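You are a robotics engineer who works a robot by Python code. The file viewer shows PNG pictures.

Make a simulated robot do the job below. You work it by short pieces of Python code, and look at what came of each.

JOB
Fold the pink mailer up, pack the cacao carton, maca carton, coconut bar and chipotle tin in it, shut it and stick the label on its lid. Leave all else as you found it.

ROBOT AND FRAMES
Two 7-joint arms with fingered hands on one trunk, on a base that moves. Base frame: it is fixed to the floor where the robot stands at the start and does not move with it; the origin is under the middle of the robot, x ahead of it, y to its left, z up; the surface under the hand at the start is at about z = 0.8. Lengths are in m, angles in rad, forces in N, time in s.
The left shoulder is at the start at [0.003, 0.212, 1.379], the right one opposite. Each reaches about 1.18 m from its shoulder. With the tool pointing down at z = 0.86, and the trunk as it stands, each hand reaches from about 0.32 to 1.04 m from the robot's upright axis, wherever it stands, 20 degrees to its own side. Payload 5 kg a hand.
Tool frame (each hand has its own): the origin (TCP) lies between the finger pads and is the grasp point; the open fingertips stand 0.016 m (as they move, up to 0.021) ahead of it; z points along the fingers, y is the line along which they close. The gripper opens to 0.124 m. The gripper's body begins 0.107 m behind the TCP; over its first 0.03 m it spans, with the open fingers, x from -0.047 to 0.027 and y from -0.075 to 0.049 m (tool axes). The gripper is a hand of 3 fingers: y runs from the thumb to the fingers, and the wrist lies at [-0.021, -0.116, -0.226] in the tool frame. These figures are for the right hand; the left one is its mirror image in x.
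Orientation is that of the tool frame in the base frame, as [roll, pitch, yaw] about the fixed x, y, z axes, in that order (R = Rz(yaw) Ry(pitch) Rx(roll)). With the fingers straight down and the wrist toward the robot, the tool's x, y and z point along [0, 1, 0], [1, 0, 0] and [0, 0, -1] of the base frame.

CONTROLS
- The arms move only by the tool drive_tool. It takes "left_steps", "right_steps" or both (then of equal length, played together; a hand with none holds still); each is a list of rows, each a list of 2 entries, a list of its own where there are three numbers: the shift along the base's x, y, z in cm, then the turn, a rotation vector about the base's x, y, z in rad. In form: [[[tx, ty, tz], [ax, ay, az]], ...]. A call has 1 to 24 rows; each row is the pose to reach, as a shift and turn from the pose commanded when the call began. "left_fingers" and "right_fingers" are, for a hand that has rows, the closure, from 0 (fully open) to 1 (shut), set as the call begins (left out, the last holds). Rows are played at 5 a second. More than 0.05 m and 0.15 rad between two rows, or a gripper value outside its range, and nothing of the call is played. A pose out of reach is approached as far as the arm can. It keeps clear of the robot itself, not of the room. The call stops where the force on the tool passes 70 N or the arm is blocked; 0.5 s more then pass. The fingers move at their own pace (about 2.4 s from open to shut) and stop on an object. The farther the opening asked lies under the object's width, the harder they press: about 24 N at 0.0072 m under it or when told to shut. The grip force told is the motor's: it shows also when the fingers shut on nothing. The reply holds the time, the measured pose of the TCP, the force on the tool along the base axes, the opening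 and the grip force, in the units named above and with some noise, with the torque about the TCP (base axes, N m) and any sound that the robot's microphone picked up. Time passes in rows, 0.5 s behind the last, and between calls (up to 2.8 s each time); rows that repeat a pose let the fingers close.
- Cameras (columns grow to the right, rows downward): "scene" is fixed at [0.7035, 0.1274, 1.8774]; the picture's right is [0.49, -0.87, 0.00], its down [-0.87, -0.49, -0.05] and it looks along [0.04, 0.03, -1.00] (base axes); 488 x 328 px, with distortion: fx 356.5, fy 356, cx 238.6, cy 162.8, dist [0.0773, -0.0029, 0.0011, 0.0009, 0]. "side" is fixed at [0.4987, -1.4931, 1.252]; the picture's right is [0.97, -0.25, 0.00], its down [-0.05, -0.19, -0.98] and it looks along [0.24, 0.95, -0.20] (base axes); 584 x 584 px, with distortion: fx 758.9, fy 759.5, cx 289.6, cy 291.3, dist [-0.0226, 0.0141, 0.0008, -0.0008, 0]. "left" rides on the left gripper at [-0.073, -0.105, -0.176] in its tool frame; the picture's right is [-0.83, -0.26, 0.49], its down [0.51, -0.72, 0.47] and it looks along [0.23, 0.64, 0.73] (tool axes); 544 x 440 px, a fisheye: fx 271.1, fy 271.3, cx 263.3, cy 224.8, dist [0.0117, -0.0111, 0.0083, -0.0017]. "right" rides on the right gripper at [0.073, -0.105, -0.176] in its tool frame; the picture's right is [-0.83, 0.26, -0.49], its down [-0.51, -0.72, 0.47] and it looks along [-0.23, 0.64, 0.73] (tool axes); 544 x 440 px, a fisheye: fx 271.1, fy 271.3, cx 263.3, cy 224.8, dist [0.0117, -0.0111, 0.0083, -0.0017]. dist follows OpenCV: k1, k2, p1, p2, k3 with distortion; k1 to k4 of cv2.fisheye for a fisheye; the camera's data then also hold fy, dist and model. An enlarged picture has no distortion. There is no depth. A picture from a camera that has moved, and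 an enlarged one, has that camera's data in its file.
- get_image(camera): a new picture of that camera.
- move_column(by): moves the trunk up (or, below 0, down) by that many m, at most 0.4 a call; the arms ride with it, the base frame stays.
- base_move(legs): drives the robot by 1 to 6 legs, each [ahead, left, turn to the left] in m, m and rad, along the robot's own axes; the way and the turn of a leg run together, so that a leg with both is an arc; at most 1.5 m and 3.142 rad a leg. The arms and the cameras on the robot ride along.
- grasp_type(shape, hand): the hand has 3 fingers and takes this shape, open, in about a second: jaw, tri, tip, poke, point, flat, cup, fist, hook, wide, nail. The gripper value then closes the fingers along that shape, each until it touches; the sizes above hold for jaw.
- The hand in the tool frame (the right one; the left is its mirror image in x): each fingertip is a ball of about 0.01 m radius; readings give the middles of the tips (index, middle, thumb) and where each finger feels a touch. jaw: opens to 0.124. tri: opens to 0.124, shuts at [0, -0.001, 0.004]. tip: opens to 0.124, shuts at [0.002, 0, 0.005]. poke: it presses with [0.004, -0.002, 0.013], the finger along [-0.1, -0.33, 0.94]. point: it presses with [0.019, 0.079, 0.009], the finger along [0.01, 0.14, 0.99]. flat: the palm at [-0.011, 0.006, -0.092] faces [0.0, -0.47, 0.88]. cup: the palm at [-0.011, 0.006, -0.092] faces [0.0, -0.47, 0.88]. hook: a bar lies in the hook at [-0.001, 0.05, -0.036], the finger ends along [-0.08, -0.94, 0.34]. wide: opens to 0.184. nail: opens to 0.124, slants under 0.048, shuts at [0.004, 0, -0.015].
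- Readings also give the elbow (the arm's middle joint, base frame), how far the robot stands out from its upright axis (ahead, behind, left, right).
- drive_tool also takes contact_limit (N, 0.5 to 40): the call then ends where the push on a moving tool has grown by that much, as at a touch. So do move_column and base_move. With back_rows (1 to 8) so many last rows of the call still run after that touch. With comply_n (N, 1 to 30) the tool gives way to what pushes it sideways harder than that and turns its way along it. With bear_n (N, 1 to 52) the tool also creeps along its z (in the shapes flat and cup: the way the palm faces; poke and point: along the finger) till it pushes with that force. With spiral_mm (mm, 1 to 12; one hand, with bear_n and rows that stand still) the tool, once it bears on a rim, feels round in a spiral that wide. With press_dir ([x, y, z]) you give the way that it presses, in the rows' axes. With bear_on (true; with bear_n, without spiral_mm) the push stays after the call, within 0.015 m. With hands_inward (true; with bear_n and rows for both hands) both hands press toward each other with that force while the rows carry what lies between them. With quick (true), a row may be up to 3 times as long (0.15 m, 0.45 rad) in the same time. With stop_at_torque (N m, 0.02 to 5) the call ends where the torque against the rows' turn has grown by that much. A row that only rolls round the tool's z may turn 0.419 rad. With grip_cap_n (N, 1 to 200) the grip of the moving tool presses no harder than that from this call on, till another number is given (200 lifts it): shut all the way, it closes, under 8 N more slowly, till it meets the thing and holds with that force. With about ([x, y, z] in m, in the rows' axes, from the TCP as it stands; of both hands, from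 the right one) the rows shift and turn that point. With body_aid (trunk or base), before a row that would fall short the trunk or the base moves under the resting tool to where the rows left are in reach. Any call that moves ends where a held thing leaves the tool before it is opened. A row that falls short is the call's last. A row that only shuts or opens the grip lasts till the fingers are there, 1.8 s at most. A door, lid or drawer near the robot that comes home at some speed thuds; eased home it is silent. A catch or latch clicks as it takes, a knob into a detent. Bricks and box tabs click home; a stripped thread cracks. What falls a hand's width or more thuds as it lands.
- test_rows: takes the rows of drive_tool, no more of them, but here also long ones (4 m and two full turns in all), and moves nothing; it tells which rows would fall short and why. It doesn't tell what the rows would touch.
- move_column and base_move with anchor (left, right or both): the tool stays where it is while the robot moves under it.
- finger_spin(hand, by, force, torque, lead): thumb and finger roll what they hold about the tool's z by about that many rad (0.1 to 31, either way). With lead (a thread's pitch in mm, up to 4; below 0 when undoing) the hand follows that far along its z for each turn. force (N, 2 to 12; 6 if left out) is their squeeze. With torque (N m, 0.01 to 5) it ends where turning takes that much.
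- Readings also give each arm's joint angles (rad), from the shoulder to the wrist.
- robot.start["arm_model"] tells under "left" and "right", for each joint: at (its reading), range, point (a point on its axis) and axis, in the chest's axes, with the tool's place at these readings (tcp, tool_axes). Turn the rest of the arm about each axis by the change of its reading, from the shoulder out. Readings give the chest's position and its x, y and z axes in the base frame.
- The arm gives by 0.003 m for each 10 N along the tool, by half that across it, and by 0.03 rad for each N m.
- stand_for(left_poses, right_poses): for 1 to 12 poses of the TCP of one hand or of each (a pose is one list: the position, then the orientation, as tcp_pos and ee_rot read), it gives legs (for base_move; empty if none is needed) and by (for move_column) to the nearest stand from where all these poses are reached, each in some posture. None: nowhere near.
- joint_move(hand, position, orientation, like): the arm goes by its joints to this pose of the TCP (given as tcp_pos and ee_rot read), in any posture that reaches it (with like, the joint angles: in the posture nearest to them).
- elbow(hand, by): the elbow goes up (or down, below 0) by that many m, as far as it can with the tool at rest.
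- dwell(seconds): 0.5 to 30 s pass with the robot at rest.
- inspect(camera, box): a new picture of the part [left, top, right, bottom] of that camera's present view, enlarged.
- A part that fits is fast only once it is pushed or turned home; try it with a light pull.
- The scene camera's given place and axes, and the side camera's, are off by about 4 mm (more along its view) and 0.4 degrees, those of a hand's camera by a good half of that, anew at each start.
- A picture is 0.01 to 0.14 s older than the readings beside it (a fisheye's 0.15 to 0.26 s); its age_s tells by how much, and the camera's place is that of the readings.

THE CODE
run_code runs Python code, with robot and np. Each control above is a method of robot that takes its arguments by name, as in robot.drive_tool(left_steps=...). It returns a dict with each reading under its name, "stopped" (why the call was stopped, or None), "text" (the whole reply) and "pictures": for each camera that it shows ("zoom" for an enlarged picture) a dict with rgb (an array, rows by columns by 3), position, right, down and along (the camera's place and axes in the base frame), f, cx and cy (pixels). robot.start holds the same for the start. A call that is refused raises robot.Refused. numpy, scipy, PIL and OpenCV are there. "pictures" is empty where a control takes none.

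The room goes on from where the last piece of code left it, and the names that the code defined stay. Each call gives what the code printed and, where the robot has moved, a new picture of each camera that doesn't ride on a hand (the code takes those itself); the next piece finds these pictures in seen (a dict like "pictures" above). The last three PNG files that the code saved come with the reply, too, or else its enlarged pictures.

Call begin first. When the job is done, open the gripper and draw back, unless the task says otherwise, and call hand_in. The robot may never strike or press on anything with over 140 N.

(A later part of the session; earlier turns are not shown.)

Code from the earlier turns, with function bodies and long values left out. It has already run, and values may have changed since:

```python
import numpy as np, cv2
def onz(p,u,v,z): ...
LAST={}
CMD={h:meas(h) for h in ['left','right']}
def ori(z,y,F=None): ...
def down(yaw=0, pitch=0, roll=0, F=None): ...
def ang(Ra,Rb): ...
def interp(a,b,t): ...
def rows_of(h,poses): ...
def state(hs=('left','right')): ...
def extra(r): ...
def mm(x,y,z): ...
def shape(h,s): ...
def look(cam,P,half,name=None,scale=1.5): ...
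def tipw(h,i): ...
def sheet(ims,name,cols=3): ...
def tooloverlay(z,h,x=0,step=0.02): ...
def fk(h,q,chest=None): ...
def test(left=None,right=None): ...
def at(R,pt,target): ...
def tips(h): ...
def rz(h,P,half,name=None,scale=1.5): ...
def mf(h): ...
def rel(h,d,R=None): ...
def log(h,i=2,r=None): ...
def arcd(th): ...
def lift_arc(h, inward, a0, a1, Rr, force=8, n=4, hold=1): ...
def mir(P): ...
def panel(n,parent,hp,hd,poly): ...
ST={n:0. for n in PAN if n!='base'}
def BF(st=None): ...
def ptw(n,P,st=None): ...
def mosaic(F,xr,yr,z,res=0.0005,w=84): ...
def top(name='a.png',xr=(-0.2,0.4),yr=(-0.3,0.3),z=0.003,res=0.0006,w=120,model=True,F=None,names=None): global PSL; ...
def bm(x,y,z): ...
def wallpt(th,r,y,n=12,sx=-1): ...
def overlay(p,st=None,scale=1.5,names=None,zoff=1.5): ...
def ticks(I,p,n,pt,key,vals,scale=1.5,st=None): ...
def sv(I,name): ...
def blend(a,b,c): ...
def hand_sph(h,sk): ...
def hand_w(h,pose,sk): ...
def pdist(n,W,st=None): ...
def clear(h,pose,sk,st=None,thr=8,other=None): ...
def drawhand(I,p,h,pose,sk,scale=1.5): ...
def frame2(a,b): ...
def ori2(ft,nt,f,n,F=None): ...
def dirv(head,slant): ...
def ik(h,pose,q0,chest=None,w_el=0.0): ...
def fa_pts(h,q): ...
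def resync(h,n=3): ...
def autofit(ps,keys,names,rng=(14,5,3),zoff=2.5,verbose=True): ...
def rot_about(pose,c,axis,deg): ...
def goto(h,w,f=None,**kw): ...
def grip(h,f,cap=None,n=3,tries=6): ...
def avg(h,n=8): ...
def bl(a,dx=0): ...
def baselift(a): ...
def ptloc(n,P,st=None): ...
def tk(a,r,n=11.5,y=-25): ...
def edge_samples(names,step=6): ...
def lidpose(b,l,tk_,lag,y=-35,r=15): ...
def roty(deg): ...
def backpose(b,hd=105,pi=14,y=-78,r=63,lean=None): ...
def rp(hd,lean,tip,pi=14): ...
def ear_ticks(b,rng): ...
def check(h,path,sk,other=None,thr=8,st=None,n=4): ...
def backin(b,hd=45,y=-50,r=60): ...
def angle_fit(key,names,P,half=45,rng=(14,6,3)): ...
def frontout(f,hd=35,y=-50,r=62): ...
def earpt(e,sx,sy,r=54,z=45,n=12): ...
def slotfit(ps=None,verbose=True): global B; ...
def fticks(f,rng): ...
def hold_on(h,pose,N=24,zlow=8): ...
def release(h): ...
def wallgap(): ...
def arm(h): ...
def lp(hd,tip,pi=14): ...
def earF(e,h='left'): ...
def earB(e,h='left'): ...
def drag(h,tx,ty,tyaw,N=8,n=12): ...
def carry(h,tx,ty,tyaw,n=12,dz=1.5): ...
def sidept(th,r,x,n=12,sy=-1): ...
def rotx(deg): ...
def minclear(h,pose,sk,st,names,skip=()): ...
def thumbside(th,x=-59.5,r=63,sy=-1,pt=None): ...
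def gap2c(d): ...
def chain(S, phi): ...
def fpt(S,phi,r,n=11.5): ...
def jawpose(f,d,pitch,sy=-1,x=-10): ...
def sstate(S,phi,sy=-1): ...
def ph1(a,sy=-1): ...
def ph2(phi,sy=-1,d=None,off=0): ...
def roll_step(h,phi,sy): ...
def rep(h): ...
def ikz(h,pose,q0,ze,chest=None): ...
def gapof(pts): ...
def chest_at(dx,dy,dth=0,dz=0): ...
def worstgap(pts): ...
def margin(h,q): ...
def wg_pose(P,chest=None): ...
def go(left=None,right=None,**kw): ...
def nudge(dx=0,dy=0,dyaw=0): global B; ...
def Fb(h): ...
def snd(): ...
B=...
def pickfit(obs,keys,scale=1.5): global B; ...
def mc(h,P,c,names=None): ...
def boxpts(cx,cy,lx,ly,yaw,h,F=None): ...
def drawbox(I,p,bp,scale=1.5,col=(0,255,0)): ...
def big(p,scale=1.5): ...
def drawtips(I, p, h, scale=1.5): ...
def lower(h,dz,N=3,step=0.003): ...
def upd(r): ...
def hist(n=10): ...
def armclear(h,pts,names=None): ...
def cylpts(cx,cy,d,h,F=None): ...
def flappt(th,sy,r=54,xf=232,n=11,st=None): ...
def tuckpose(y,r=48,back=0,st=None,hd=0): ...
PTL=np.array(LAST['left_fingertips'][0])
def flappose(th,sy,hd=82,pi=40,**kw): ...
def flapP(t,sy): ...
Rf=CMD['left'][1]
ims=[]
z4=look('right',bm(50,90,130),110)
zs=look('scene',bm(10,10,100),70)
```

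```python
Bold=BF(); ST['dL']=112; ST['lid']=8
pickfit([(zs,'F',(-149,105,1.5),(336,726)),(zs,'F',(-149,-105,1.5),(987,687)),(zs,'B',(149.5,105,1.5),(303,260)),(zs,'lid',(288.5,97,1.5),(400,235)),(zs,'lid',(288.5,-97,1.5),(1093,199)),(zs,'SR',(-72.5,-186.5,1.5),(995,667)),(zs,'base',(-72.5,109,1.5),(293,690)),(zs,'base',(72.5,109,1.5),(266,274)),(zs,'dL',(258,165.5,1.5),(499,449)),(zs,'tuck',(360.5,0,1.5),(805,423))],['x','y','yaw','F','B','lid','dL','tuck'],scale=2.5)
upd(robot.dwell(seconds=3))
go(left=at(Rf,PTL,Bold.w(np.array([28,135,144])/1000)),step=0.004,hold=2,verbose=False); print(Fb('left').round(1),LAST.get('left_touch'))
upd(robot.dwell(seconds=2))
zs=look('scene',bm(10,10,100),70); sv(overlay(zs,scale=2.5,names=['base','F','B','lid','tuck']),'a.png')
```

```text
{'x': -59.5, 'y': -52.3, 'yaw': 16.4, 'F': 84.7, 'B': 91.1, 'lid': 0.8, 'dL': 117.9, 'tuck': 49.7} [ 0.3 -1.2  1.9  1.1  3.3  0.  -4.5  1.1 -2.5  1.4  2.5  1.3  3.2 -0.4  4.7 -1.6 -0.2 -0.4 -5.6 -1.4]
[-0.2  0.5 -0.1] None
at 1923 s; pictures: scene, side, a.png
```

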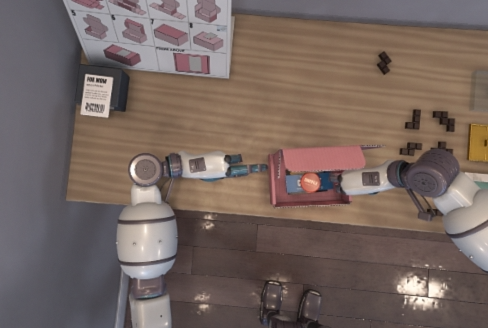

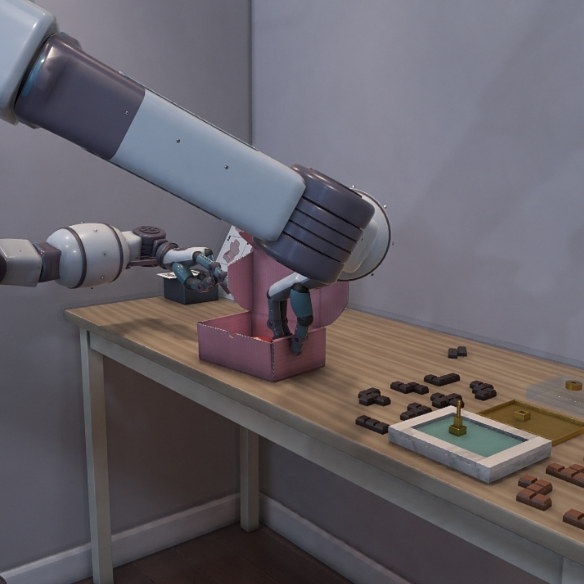

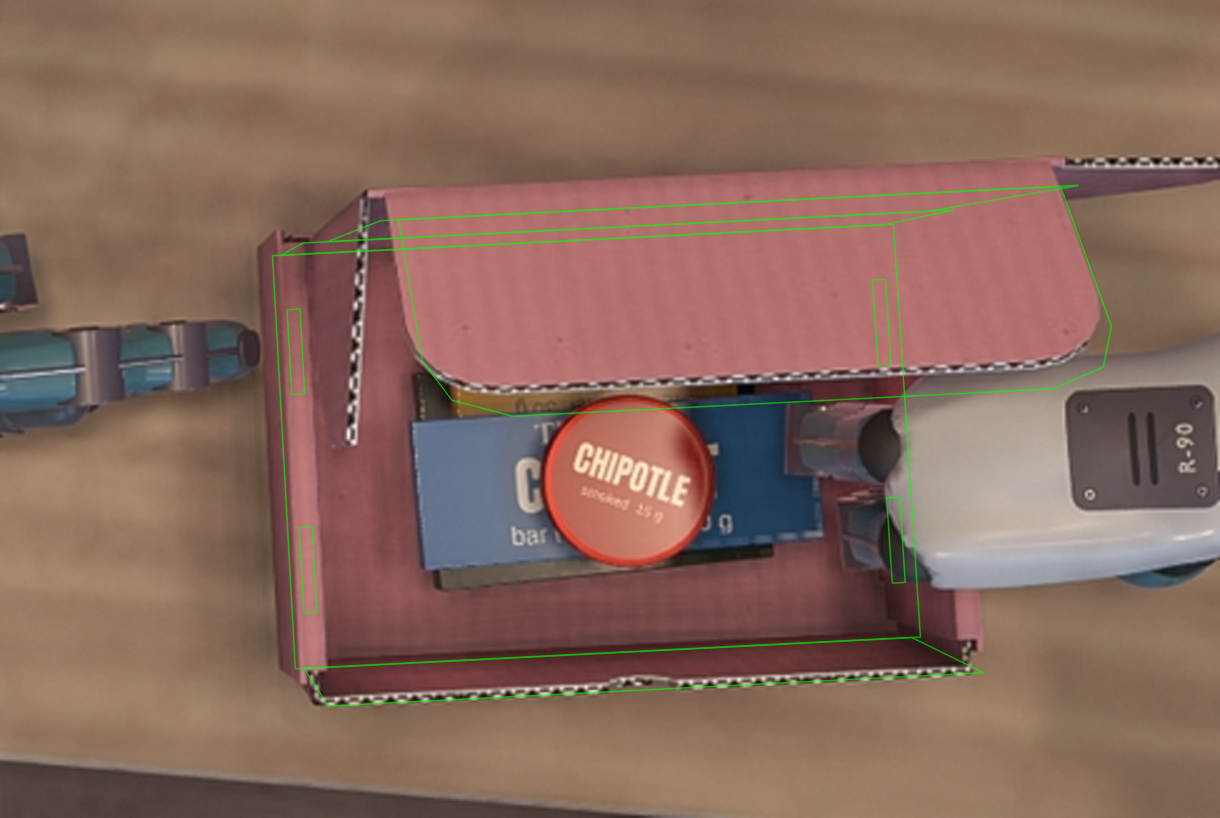

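```python
ST['dL']=85
pickfit([(zs,'F',(-149,105,1.5),(318,701)),(zs,'F',(-149,-105,1.5),(969,668)),(zs,'B',(149.5,105,1.5),(285,237)),(zs,'lid',(288.5,97,1.5),(366,192)),(zs,'lid',(288.5,-97,1.5),(1063,159)),(zs,'SR',(-72.5,-186.5,1.5),(979,649)),(zs,'base',(-72.5,109,1.5),(279,668)),(zs,'base',(72.5,109,1.5),(258,248)),(zs,'dL',(258,165.5,1.5),(351,444)),(zs,'tuck',(360.5,0,1.5),(775,374))],['x','y','yaw','F','B','lid','dL','tuck'],scale=2.5)
z4=look('left',bm(50,90,120),110); z5=look('right',bm(50,95,110),80)
sheet([overlay(z4,scale=1.3),overlay(z5,scale=1.3)],'a.png',2)
```

```text
{'x': -59.1, 'y': -48.3, 'yaw': 16.4, 'F': 84.8, 'B': 90.8, 'lid': -1.2, 'dL': 86.2, 'tuck': 51.1} [-0.8 -0.   0.8  0.1  2.3 -0.1 -0.2  0.9  0.1  0.3  0.6 -0.   0.8 -0.2  0.2  0.2  0.  -0.4 -3.1 -0.7]
at 1923 s; pictures: a.png
```

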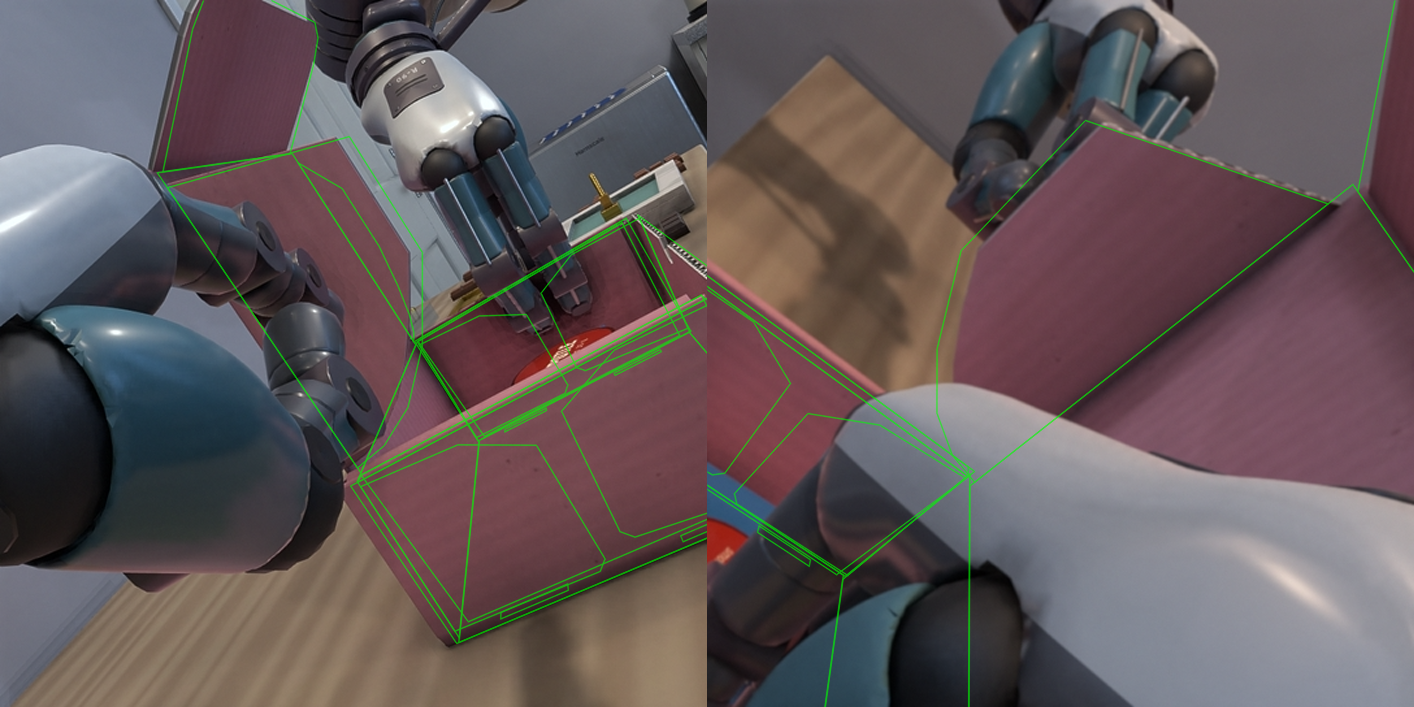

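```python
go(right=(None,None),rf=0.76,hold=6,verbose=False); grip('right',0.76); resync('right'); rep('right')
go(right=[rel('right',[0,0,60]),(bm(-40,-230,150),down(85,15,F=B))],step=0.015,verbose=False)
shape('right','point'); grip('right',0.0); PT=np.array(LAST['right_fingertips'][0]); resync('right')
resync('left'); go(left=[(CMD['left'][0]+B.wv([-0.03,0.04,0.01]),None),(bm(-110,190,160),down(-45,15,F=B))],verbose=False)
shape('left','jaw'); grip('left',0.8); resync('left')
WF=(bm(-73.5,45,60),down(0,5,F=B))
pathL=[(bm(-90,80,140),down(-10,5,F=B)),(bm(-78,45,105),WF[1])]
check('left',pathL+[WF],blend('jaw0','jaw1',0.8),thr=12); print([np.round(wg_pose(P),2).tolist() for P in pathL+[WF]])
goto('left',pathL)
zs=look('scene',bm(10,-10,100),75); z4=look('right',bm(-70,45,80),60)
sheet([overlay(zs,scale=1.6),drawtips(overlay(z4,scale=1.3),z4,'left',1.3)],'a.png',2)
```

```text
right grip 0.0315 0.1 [[0.0093, 0.0246, 0.004], [-0.0162, 0.0244, 0.0038], [0.0003, -0.0265, 0.0035]] None
0.0315 0.1 F [-0.1 -0.5 -0.3] T [-0.02 -0.01  0.02] [[-28.3, -79.3, 49.5], [-20.6, -130.6, 50.0]]
  > stops so far: 2
right point [[0.0191, 0.0809, -0.0022], [-0.0139, -0.0089, -0.0652], [0.0238, 0.0408, -0.033]] 0.0
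right grip 0.119 0.1 [[0.0189, 0.0775, -0.0002], [-0.0143, -0.0078, -0.0689], [0.0227, 0.0367, -0.0323]] None
  > stops so far: 2
left jaw [[-0.0082, 0.07, 0.0039], [0.0149, 0.0676, 0.0049], [-0.002, -0.0623, 0.0052]] 0.1142
left grip 0.0237 0.1 [[-0.0084, 0.0217, 0.005], [0.0149, 0.0222, 0.0054], [0.0, -0.0232, 0.0037]] None
clear: [[], [], [['F:t3 11'], ['F:t3 7'], ['F:t3 7'], ['F:t3 7']]]
[[149.4, 0.44], [195.45, 0.47], [203.08, 0.5]]
at 1952 s; pictures: scene, side, a.png
```

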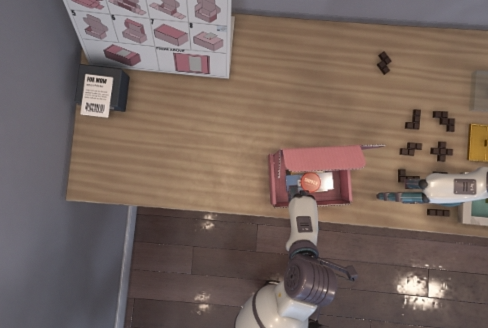

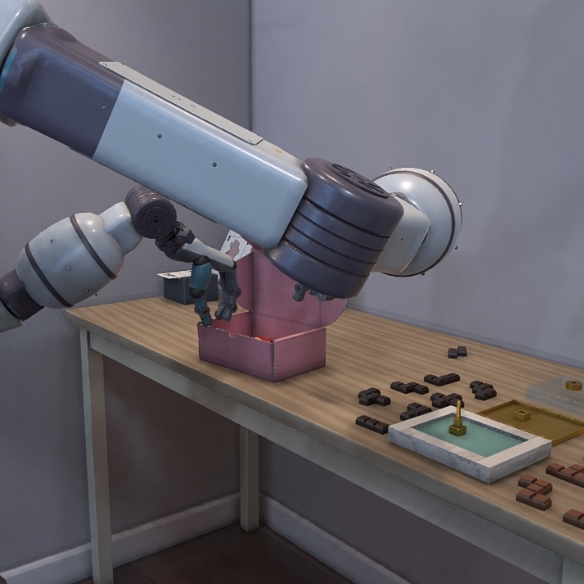

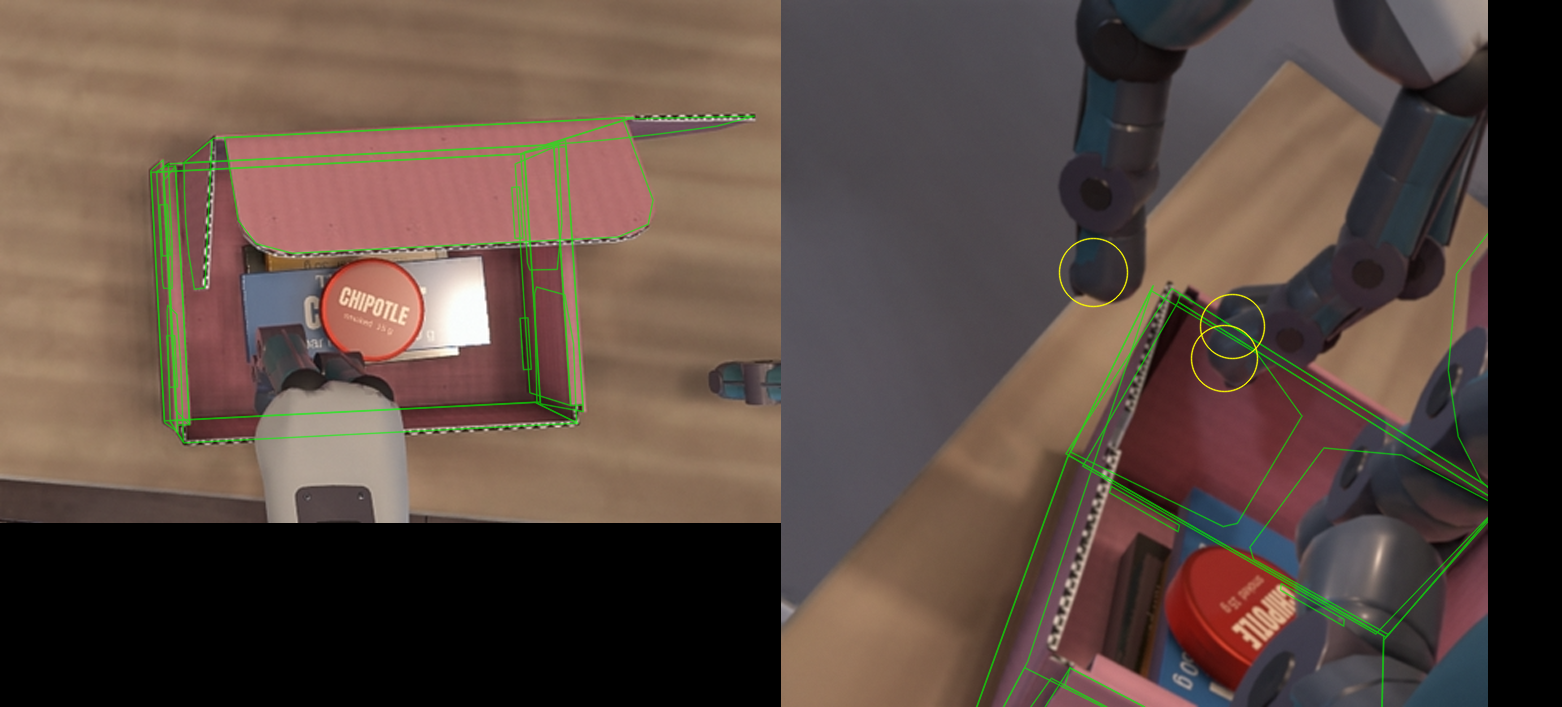

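```python
goto('left',(bm(-73,45,62),WF[1]),step=0.008); rep('left')
grip('left',1.0,cap=200); rep('left')
go(left=(None,None),hold=10,bear_n=14,bear_on=True,verbose=False); rep('left'); print(LAST.get('left_still pressing with'))
resync('right'); PF=flappose(-25,-1); PF=(PF[0]+B.wv([0.003,0,0]),PF[1])
pathR=[(bm(20,-270,130),down(84,30,F=B)),(PF[0]+B.wv([0,-0.06,0.005]),PF[1]),PF]; check('right',pathR,'point',thr=12); test(right=pathR)
goto('right',pathR)
zs=look('scene',bm(20,-40,100),80); z4=look('right',bm(70,-130,130),110)
sheet([drawtips(overlay(zs,scale=1.6),zs,'right',1.6),overlay(z4,scale=1.3)],'a.png',2)
```

```text
0.0237 0.2 F [ 0.2 -0.4  0.9] T [ 0.05  0.   -0.02] [[-50.9, 37.1, 58.7], [-95.8, 45.5, 56.3]]
left grip 0.0003 23.6 [[-0.012, 0.0059, 0.0057], [0.0147, 0.0075, 0.0038], [-0.0027, -0.011, 0.0028]] [[-0.0124, 0.0003, 0.0051], [0.0148, -0.0004, 0.0038], [-0.0027, -0.003, 0.0029]]
0.0003 23.6 F [ 0.1  0.7 -0.1] T [-0.   -0.04  0.09] [[-66.5, 33.6, 56.4], [-83.6, 42.9, 57.9]]
0.0003 24.3 F [-0.8 -1.9 13. ] T [ 0.03  0.03 -0.01] [[-66.3, 41.5, 57.6], [-82.6, 46.3, 57.4]]
14
clear: [[], [], []]
right hand would fall short: row 2, 3 (row 2: the arm is stretched; short by 0.023 m and 0.035 rad; the last pose is in reach with the trunk moved by -0.1 m; with body_aid the robot looks for a place from which the rows are in reach)
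right fingertips at the last pose, as now bent (base frame): [[0.974, -0.103, 0.931], [1.049, -0.189, 0.928], [0.992, -0.152, 0.93]]
  > left_still pressing with: 14
  > left_touch: [[-0.0031, 0.0004, 0.005], [0.0152, 0.0003, 0.0036], [0.0012, -0.0028, 0.0027]]
  > right hand out of reach, approached as far as the arm can: row 7 (row 7: the arm is stretched; short by 0.023 m and 0.035 rad)
  > stops so far: 2
at 1967 s; pictures: scene, side, a.png
```

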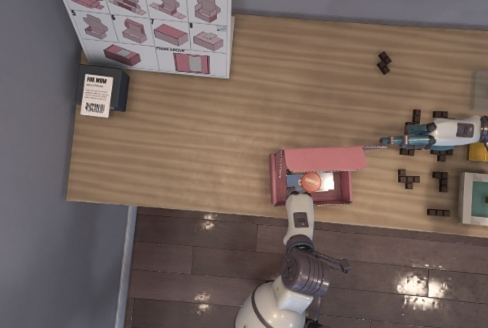

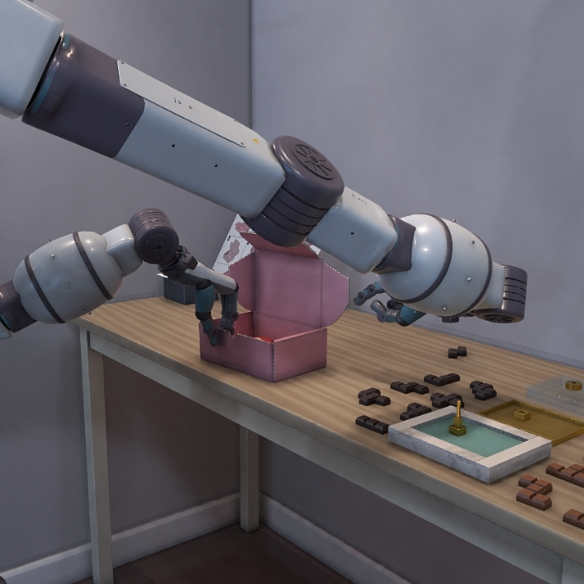

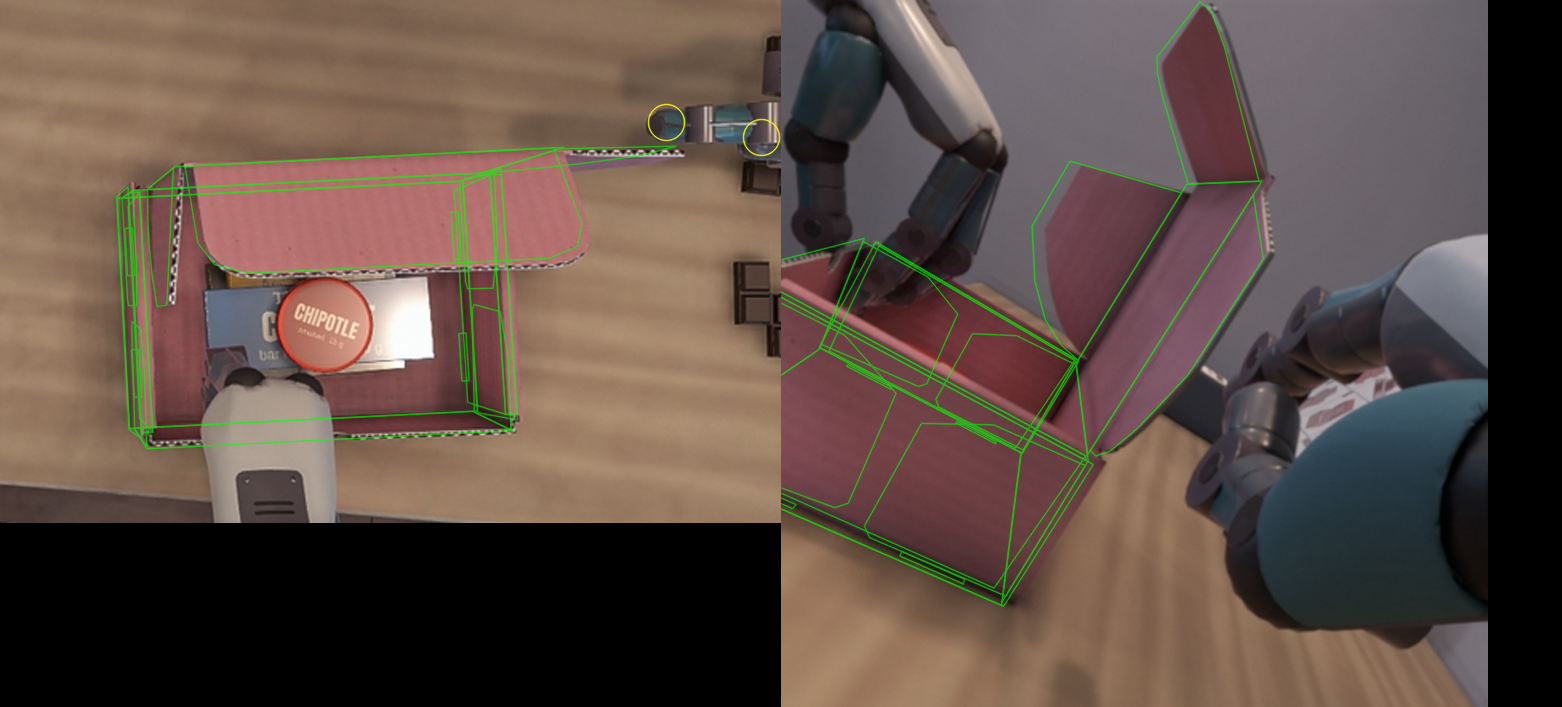

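```python
nudge(0,-2,-0.8); resync('right'); print((B.l(tipw('right',0))*1000).round(1))
Rf=down(70,35,F=B)
def FP(p): return at(Rf,PT,bm(*p))
seq=[(101,-150,135),(88,-148,134),(72,-148,135),(55,-146,136),(42,-140,138),(34,-131,141),(30,-122,143),(29,-112,144),(30,-102,144),(29,-92,144)]
test(right=[FP(p) for p in seq])
print([clear('right',FP(p),'point',thr=10,other=('left',CMD['left'],'jaw1')) for p in seq[:2]+seq[-1:]])
```

```text
[  91.3 -179.1  143.7]
every row is in reach
right fingertips at the last pose, as now bent (base frame): [[0.884, -0.106, 0.94], [0.938, -0.207, 0.947], [0.89, -0.158, 0.944]]
[[], ['dR:i2 -1'], []]
at 1968 s; pictures: scene, side
```

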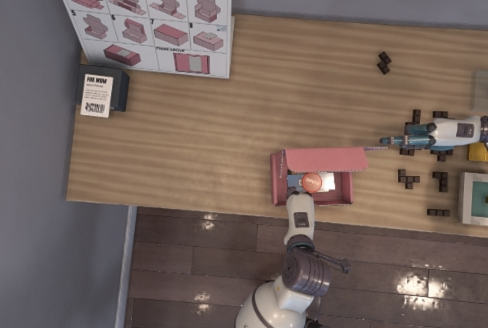

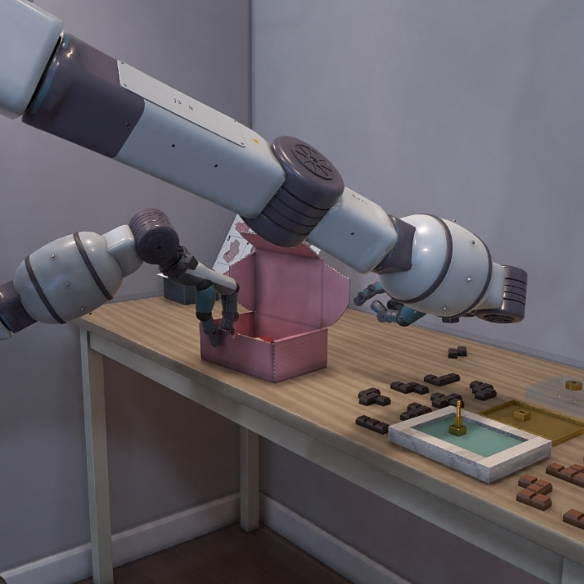

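```python
goto('right',[FP((102,-175,140)),FP(seq[0])],step=0.006); print((B.l(tipw('right',0))*1000).round(1))
ims=[]
for grp in (seq[1:3],seq[3:5],seq[5:7]):
    r=go(right=[FP(p) for p in grp],step=0.004,hold=2,verbose=False)
    print(grp[-1],(B.l(tipw('right',0))*1000).round(1),'FR',Fb('right').round(1),'FL',Fb('left').round(1),LAST.get('right_touch'),r['stopped'] or '')
    z2=look('scene',bm(30,-30,120),70); ims.append(overlay(z2,scale=1.5,names=['base','SR','TR','F']))
    if r['stopped'] or np.linalg.norm(Fb('right'))>8: break
z4=look('left',bm(50,-60,130),110)
sheet(ims+[big(z4,1.3)],'a.png',2)
```

```text
[  99.3 -150.7  135.2]
(72, -148, 135) [  70.4 -151.5  135.3] FR [ 1.3 -0.2 -0.4] FL [-1.7 -5.  13.6] [[0.0286, 0.0713, -0.0304], None, None] 
(42, -140, 138) [  41.3 -141.9  137.2] FR [ 2.5 -2.1 -0.2] FL [-3.5 -3.2 13.5] [[0.0264, 0.082, 0.0075], None, None] 
(30, -122, 143) [  29.6 -123.4  140.9] FR [ 1.5 -2.8 -0.6] FL [-3.2 -0.8 13.4] [[0.0254, 0.0858, 0.0079], None, None]
at 1979 s; pictures: scene, side, a.png
```

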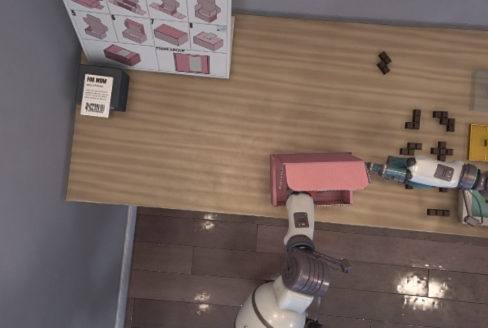

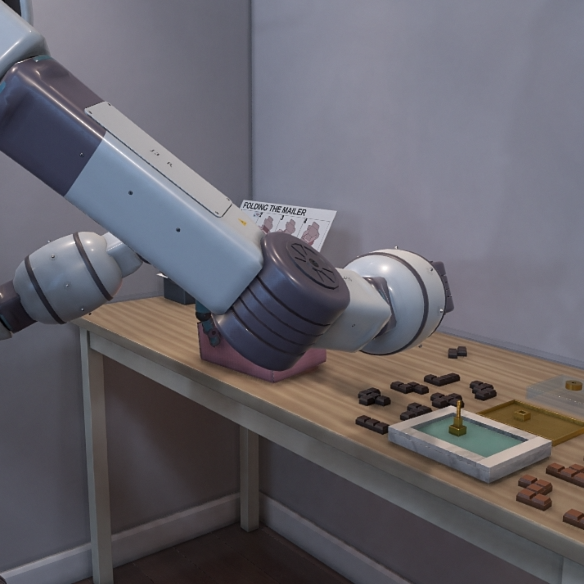

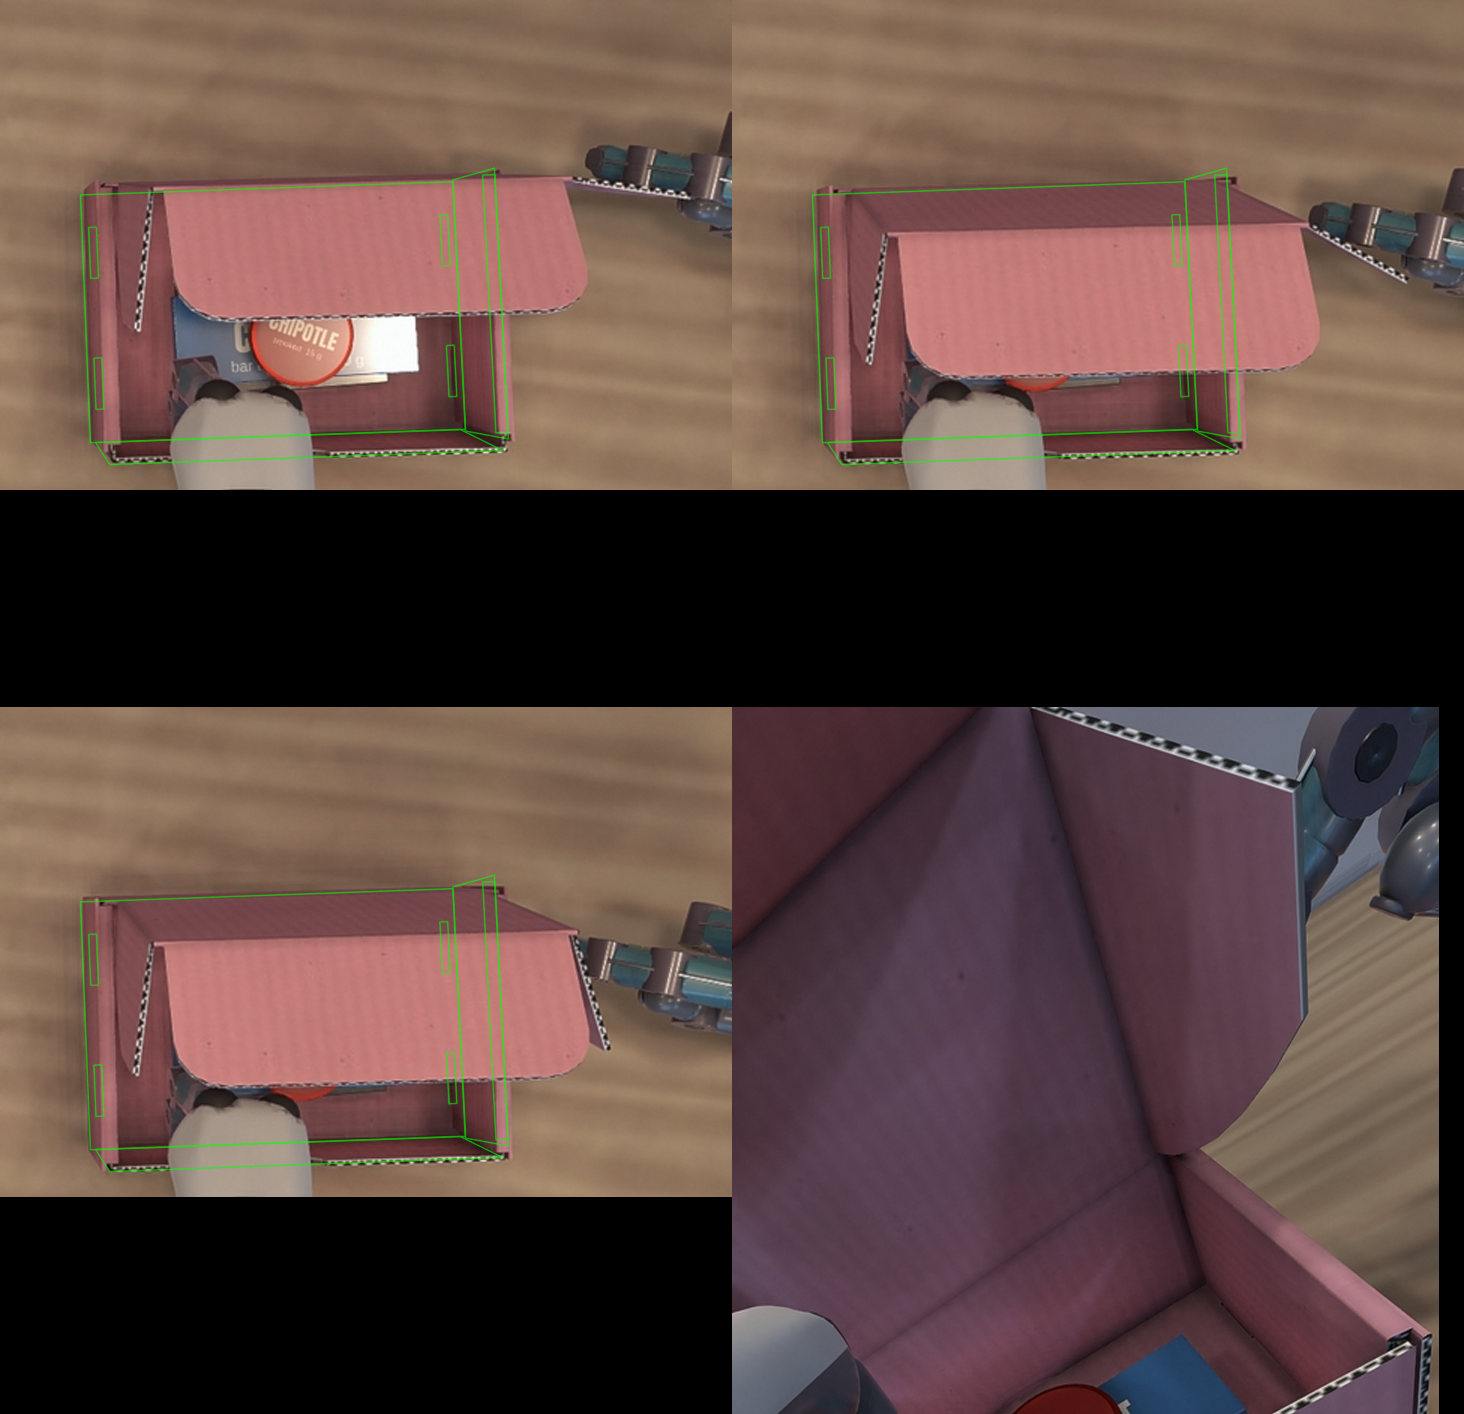

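```python
for grp in ([(27,-112,144)],[(26,-102,144)],[(26,-93,144)]):
    r=go(right=[FP(p) for p in grp],step=0.003,hold=2,verbose=False)
    print(grp[-1],(B.l(tipw('right',0))*1000).round(1),'FR',Fb('right').round(1),'FL',Fb('left').round(1),LAST.get('right_touch'),r['stopped'] or '')
    if r['stopped'] or np.linalg.norm(Fb('right'))>8: break
zs=look('scene',bm(10,-10,100),70); z4=look('left',bm(50,-70,130),110)
ims=[big(z4,1.2)]
for a in (105,115):
    ims.append(overlay(z4,dict(ST,dR=a,lid=5),scale=1.2,names=['lid','dR','B','tuck']))
sheet(ims,'b.png',3); sv(big(zs,2.5),'a.png')
```

```text
(27, -112, 144) [  25.1 -115.9  141.9] FR [ 1.3 -2.8 -0.3] FL [-1.9  2.1 14.2] [[0.0247, 0.0853, 0.0081], None, None] 
(26, -102, 144) [  24.  -101.9  144.7] FR [ 0.3 -2.3 -0.2] FL [ 1.2  2.1 14.7] [[0.0235, 0.0867, 0.007], None, None] 
(26, -93, 144) [ 24.7 -93.3 142.9] FR [-0.6 -2.8  0. ] FL [ 2.2  2.4 14.3] [[0.0141, 0.0857, 0.0074], None, None]
at 1983 s; pictures: scene, side, b.png, a.png
```

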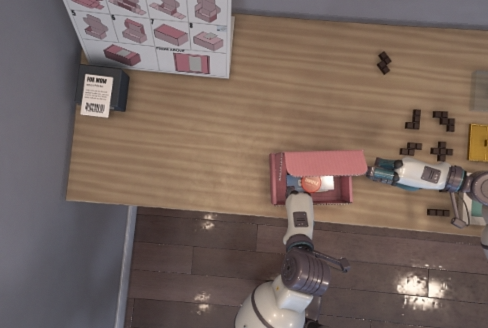

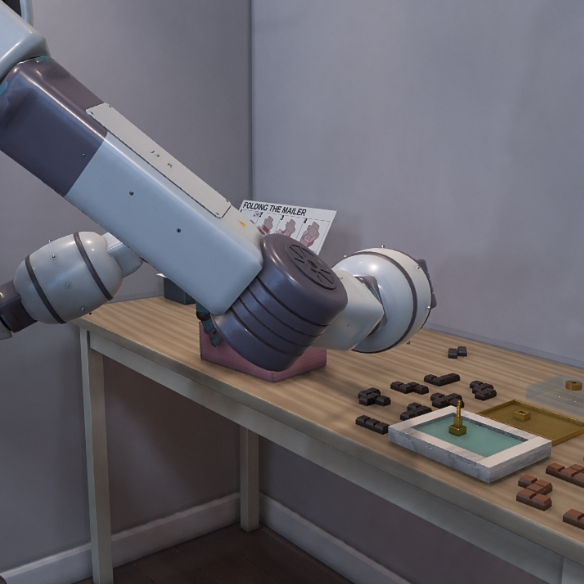

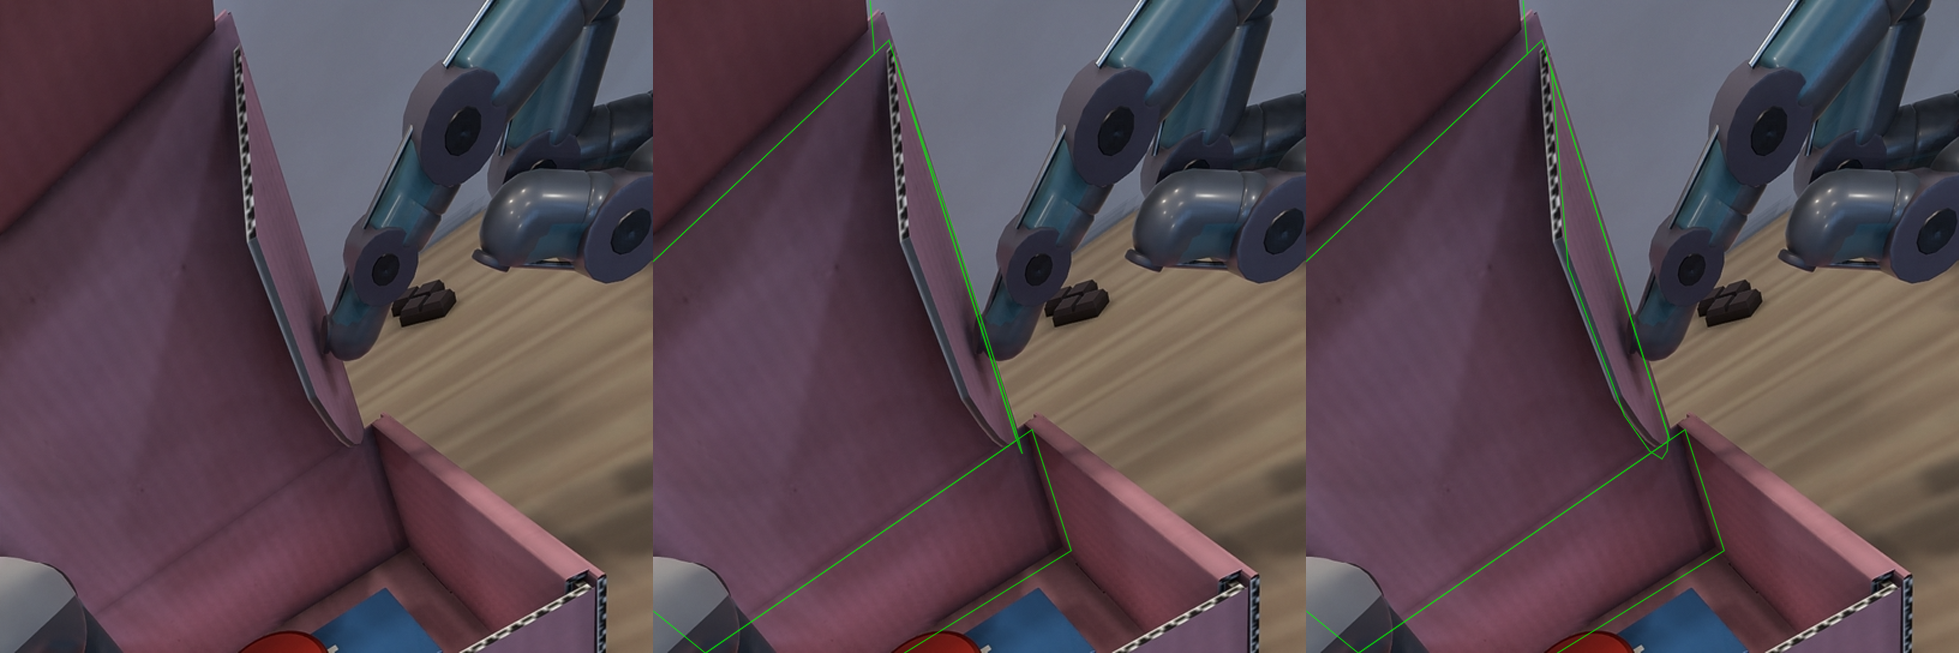

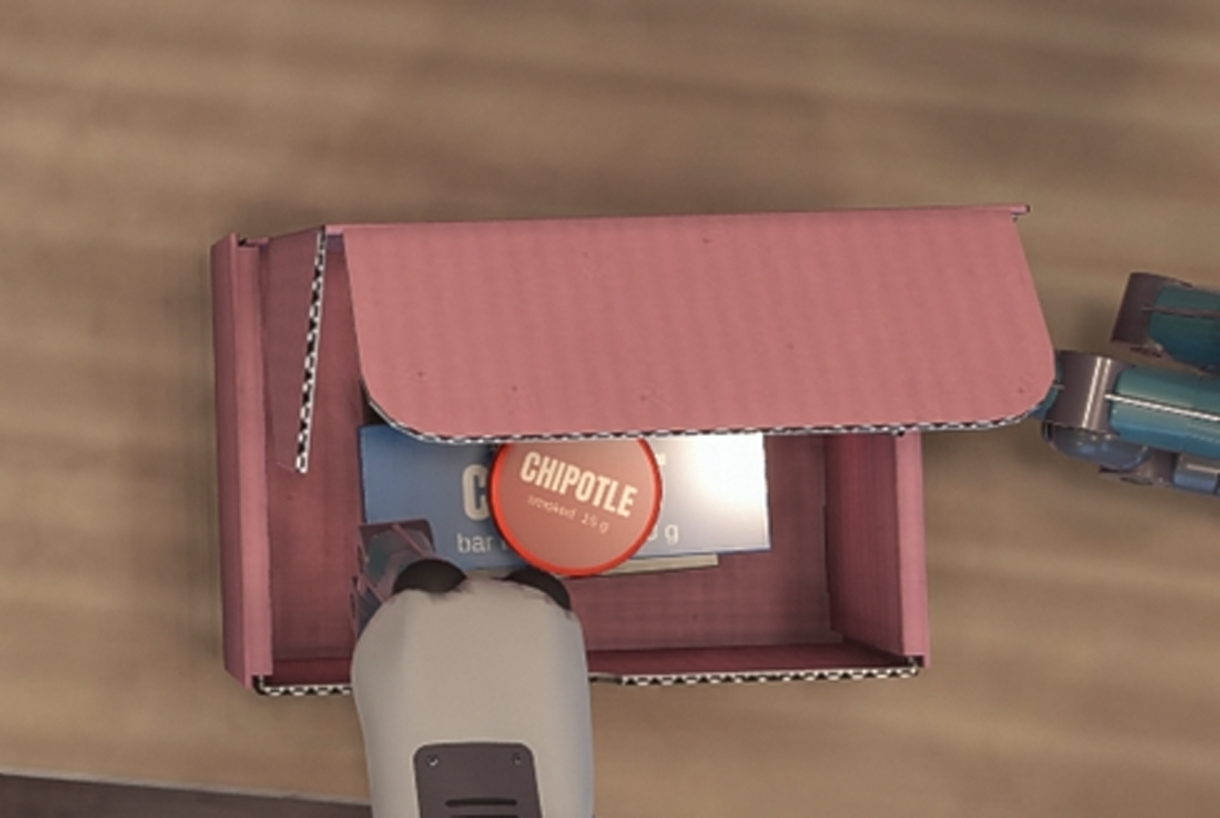

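```python
upd(robot.dwell(seconds=2))
go(right=FP((26,-140,144)),step=0.004,hold=2,verbose=False); print(Fb('right').round(1),LAST.get('right_touch'))
go(right=FP((10,-190,150)),step=0.01,verbose=False); upd(robot.dwell(seconds=2))
zs=look('scene',bm(10,-10,100),70); z4=look('left',bm(50,-70,130),110)
ims=[]
for a in (84,90):
    ims.append(overlay(z4,dict(ST,dR=a,lid=3),scale=1.3,names=['lid','dR','B','tuck']))
sheet(ims,'b.png',2); sv(big(zs,2.5),'a.png')
```

```text
[-0.2 -0.1 -0. ] None
at 1991 s; pictures: scene, side, b.png, a.png
```

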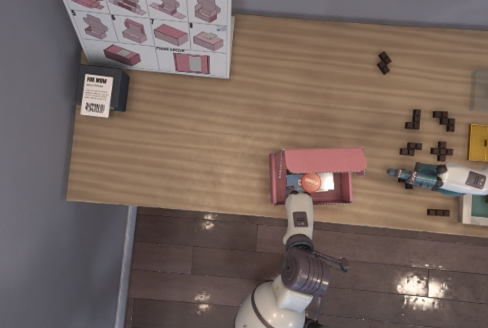

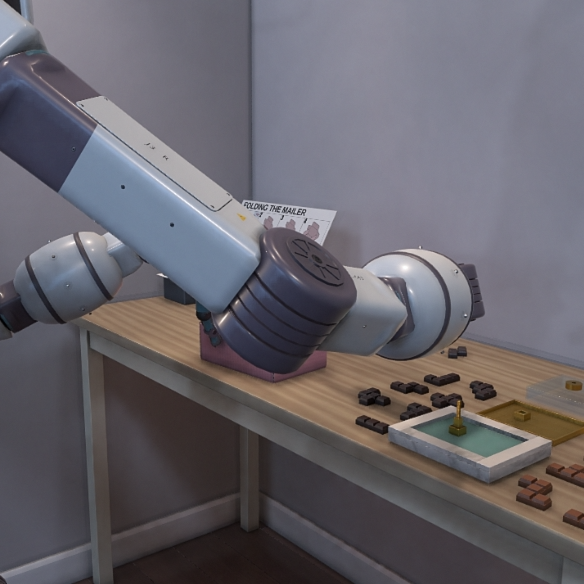

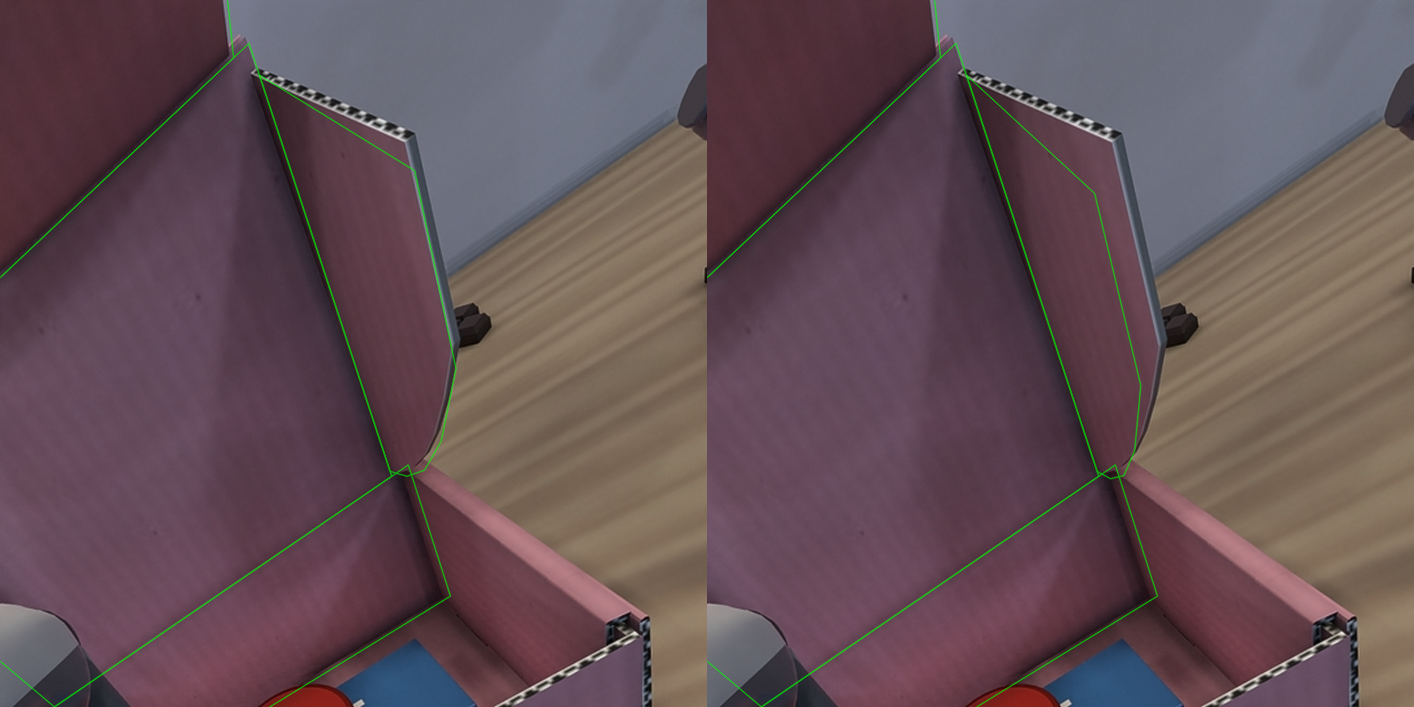

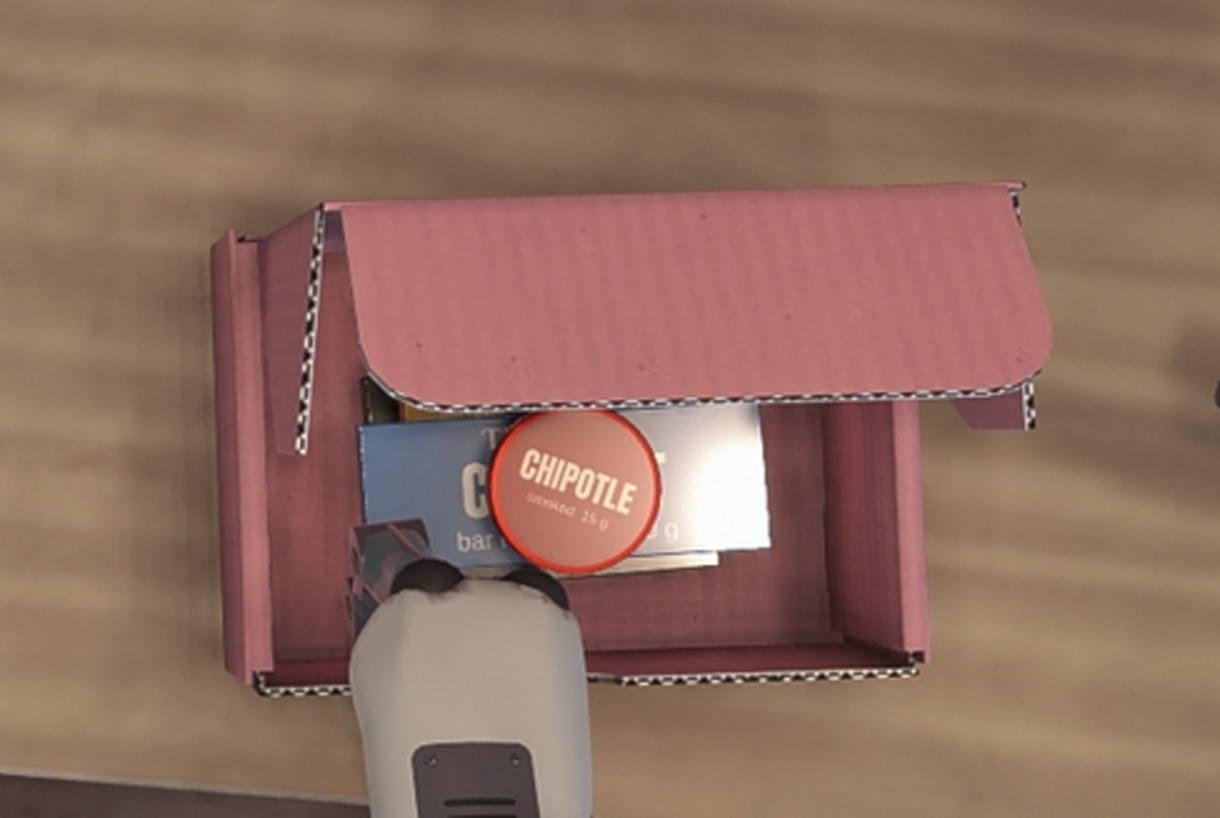

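```python
ST['dR']=84
pickfit([(zs,'F',(-149,105,1.5),(260,692)),(zs,'F',(-149,-105,1.5),(917,672)),(zs,'B',(149.5,105,1.5),(240,237)),(zs,'lid',(288.5,97,1.5),(323,204)),(zs,'lid',(288.5,-97,1.5),(1022,184)),(zs,'SR',(-72.5,-186.5,1.5),(925,660)),(zs,'base',(-72.5,109,1.5),(226,669)),(zs,'base',(72.5,109,1.5),(211,249)),(zs,'dL',(258,165.5,1.5),(300,453)),(zs,'dR',(258,-165.5,1.5),(1030,430)),(zs,'tuck',(360.5,0,1.5),(727,401))],['x','y','yaw','F','B','lid','dL','dR','tuck'],scale=2.5)
def pk(p,uv,z,scale=2.5): return (B.l(onz(p,(uv[0]+0.5)/scale-0.5,(uv[1]+0.5)/scale-0.5,0.8+z/1000))*1000).round(1)
print('left wall inner top edge',pk(zs,(258,243),81),pk(zs,(272,672),81),'outer',pk(zs,(234,240),81),pk(zs,(248,680),81))
print('right wall inner top edge',pk(zs,(893,405),81),pk(zs,(904,650),81),'outer',pk(zs,(918,402),81),pk(zs,(929,660),81))
print('dL root',pk(zs,(319,210),212),'tip',pk(zs,(300,453),186),'dR root',pk(zs,(1015,195),212),'tip',pk(zs,(1030,430),186))
sv(overlay(zs,scale=2.5),'a.png')
```

```text
{'x': -57.6, 'y': -51.4, 'yaw': 15.3, 'F': 86.9, 'B': 91.0, 'lid': 0.0, 'dL': 85.7, 'dR': 81.5, 'tuck': 51.9} [ 0.5  0.  -0.  -0.   2.1  0.2 -0.1  1.1 -0.3  0.6  0.8  0.7  0.2 -0.6  0.3 -0.2  0.  -0.2 -0.1 -0.7 -2.8 -0.8]
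left wall inner top edge [ 68.1 101.1  81. ] [-69.4 101.6  81. ] outer [ 69.3 108.8  81. ] [-71.7 109.3  81. ]
right wall inner top edge [   9.8 -100.6   81. ] [ -68.5 -100.5   81. ] outer [  10.5 -108.7   81. ] [ -72.  -108.4   81. ]
dL root [ 67.2  97.3 212. ] tip [ -0.3 102.1 186. ] dR root [ 65.4 -97.4 212. ] tip [  -0.1 -107.5  186. ]
at 1991 s; pictures: a.png
```

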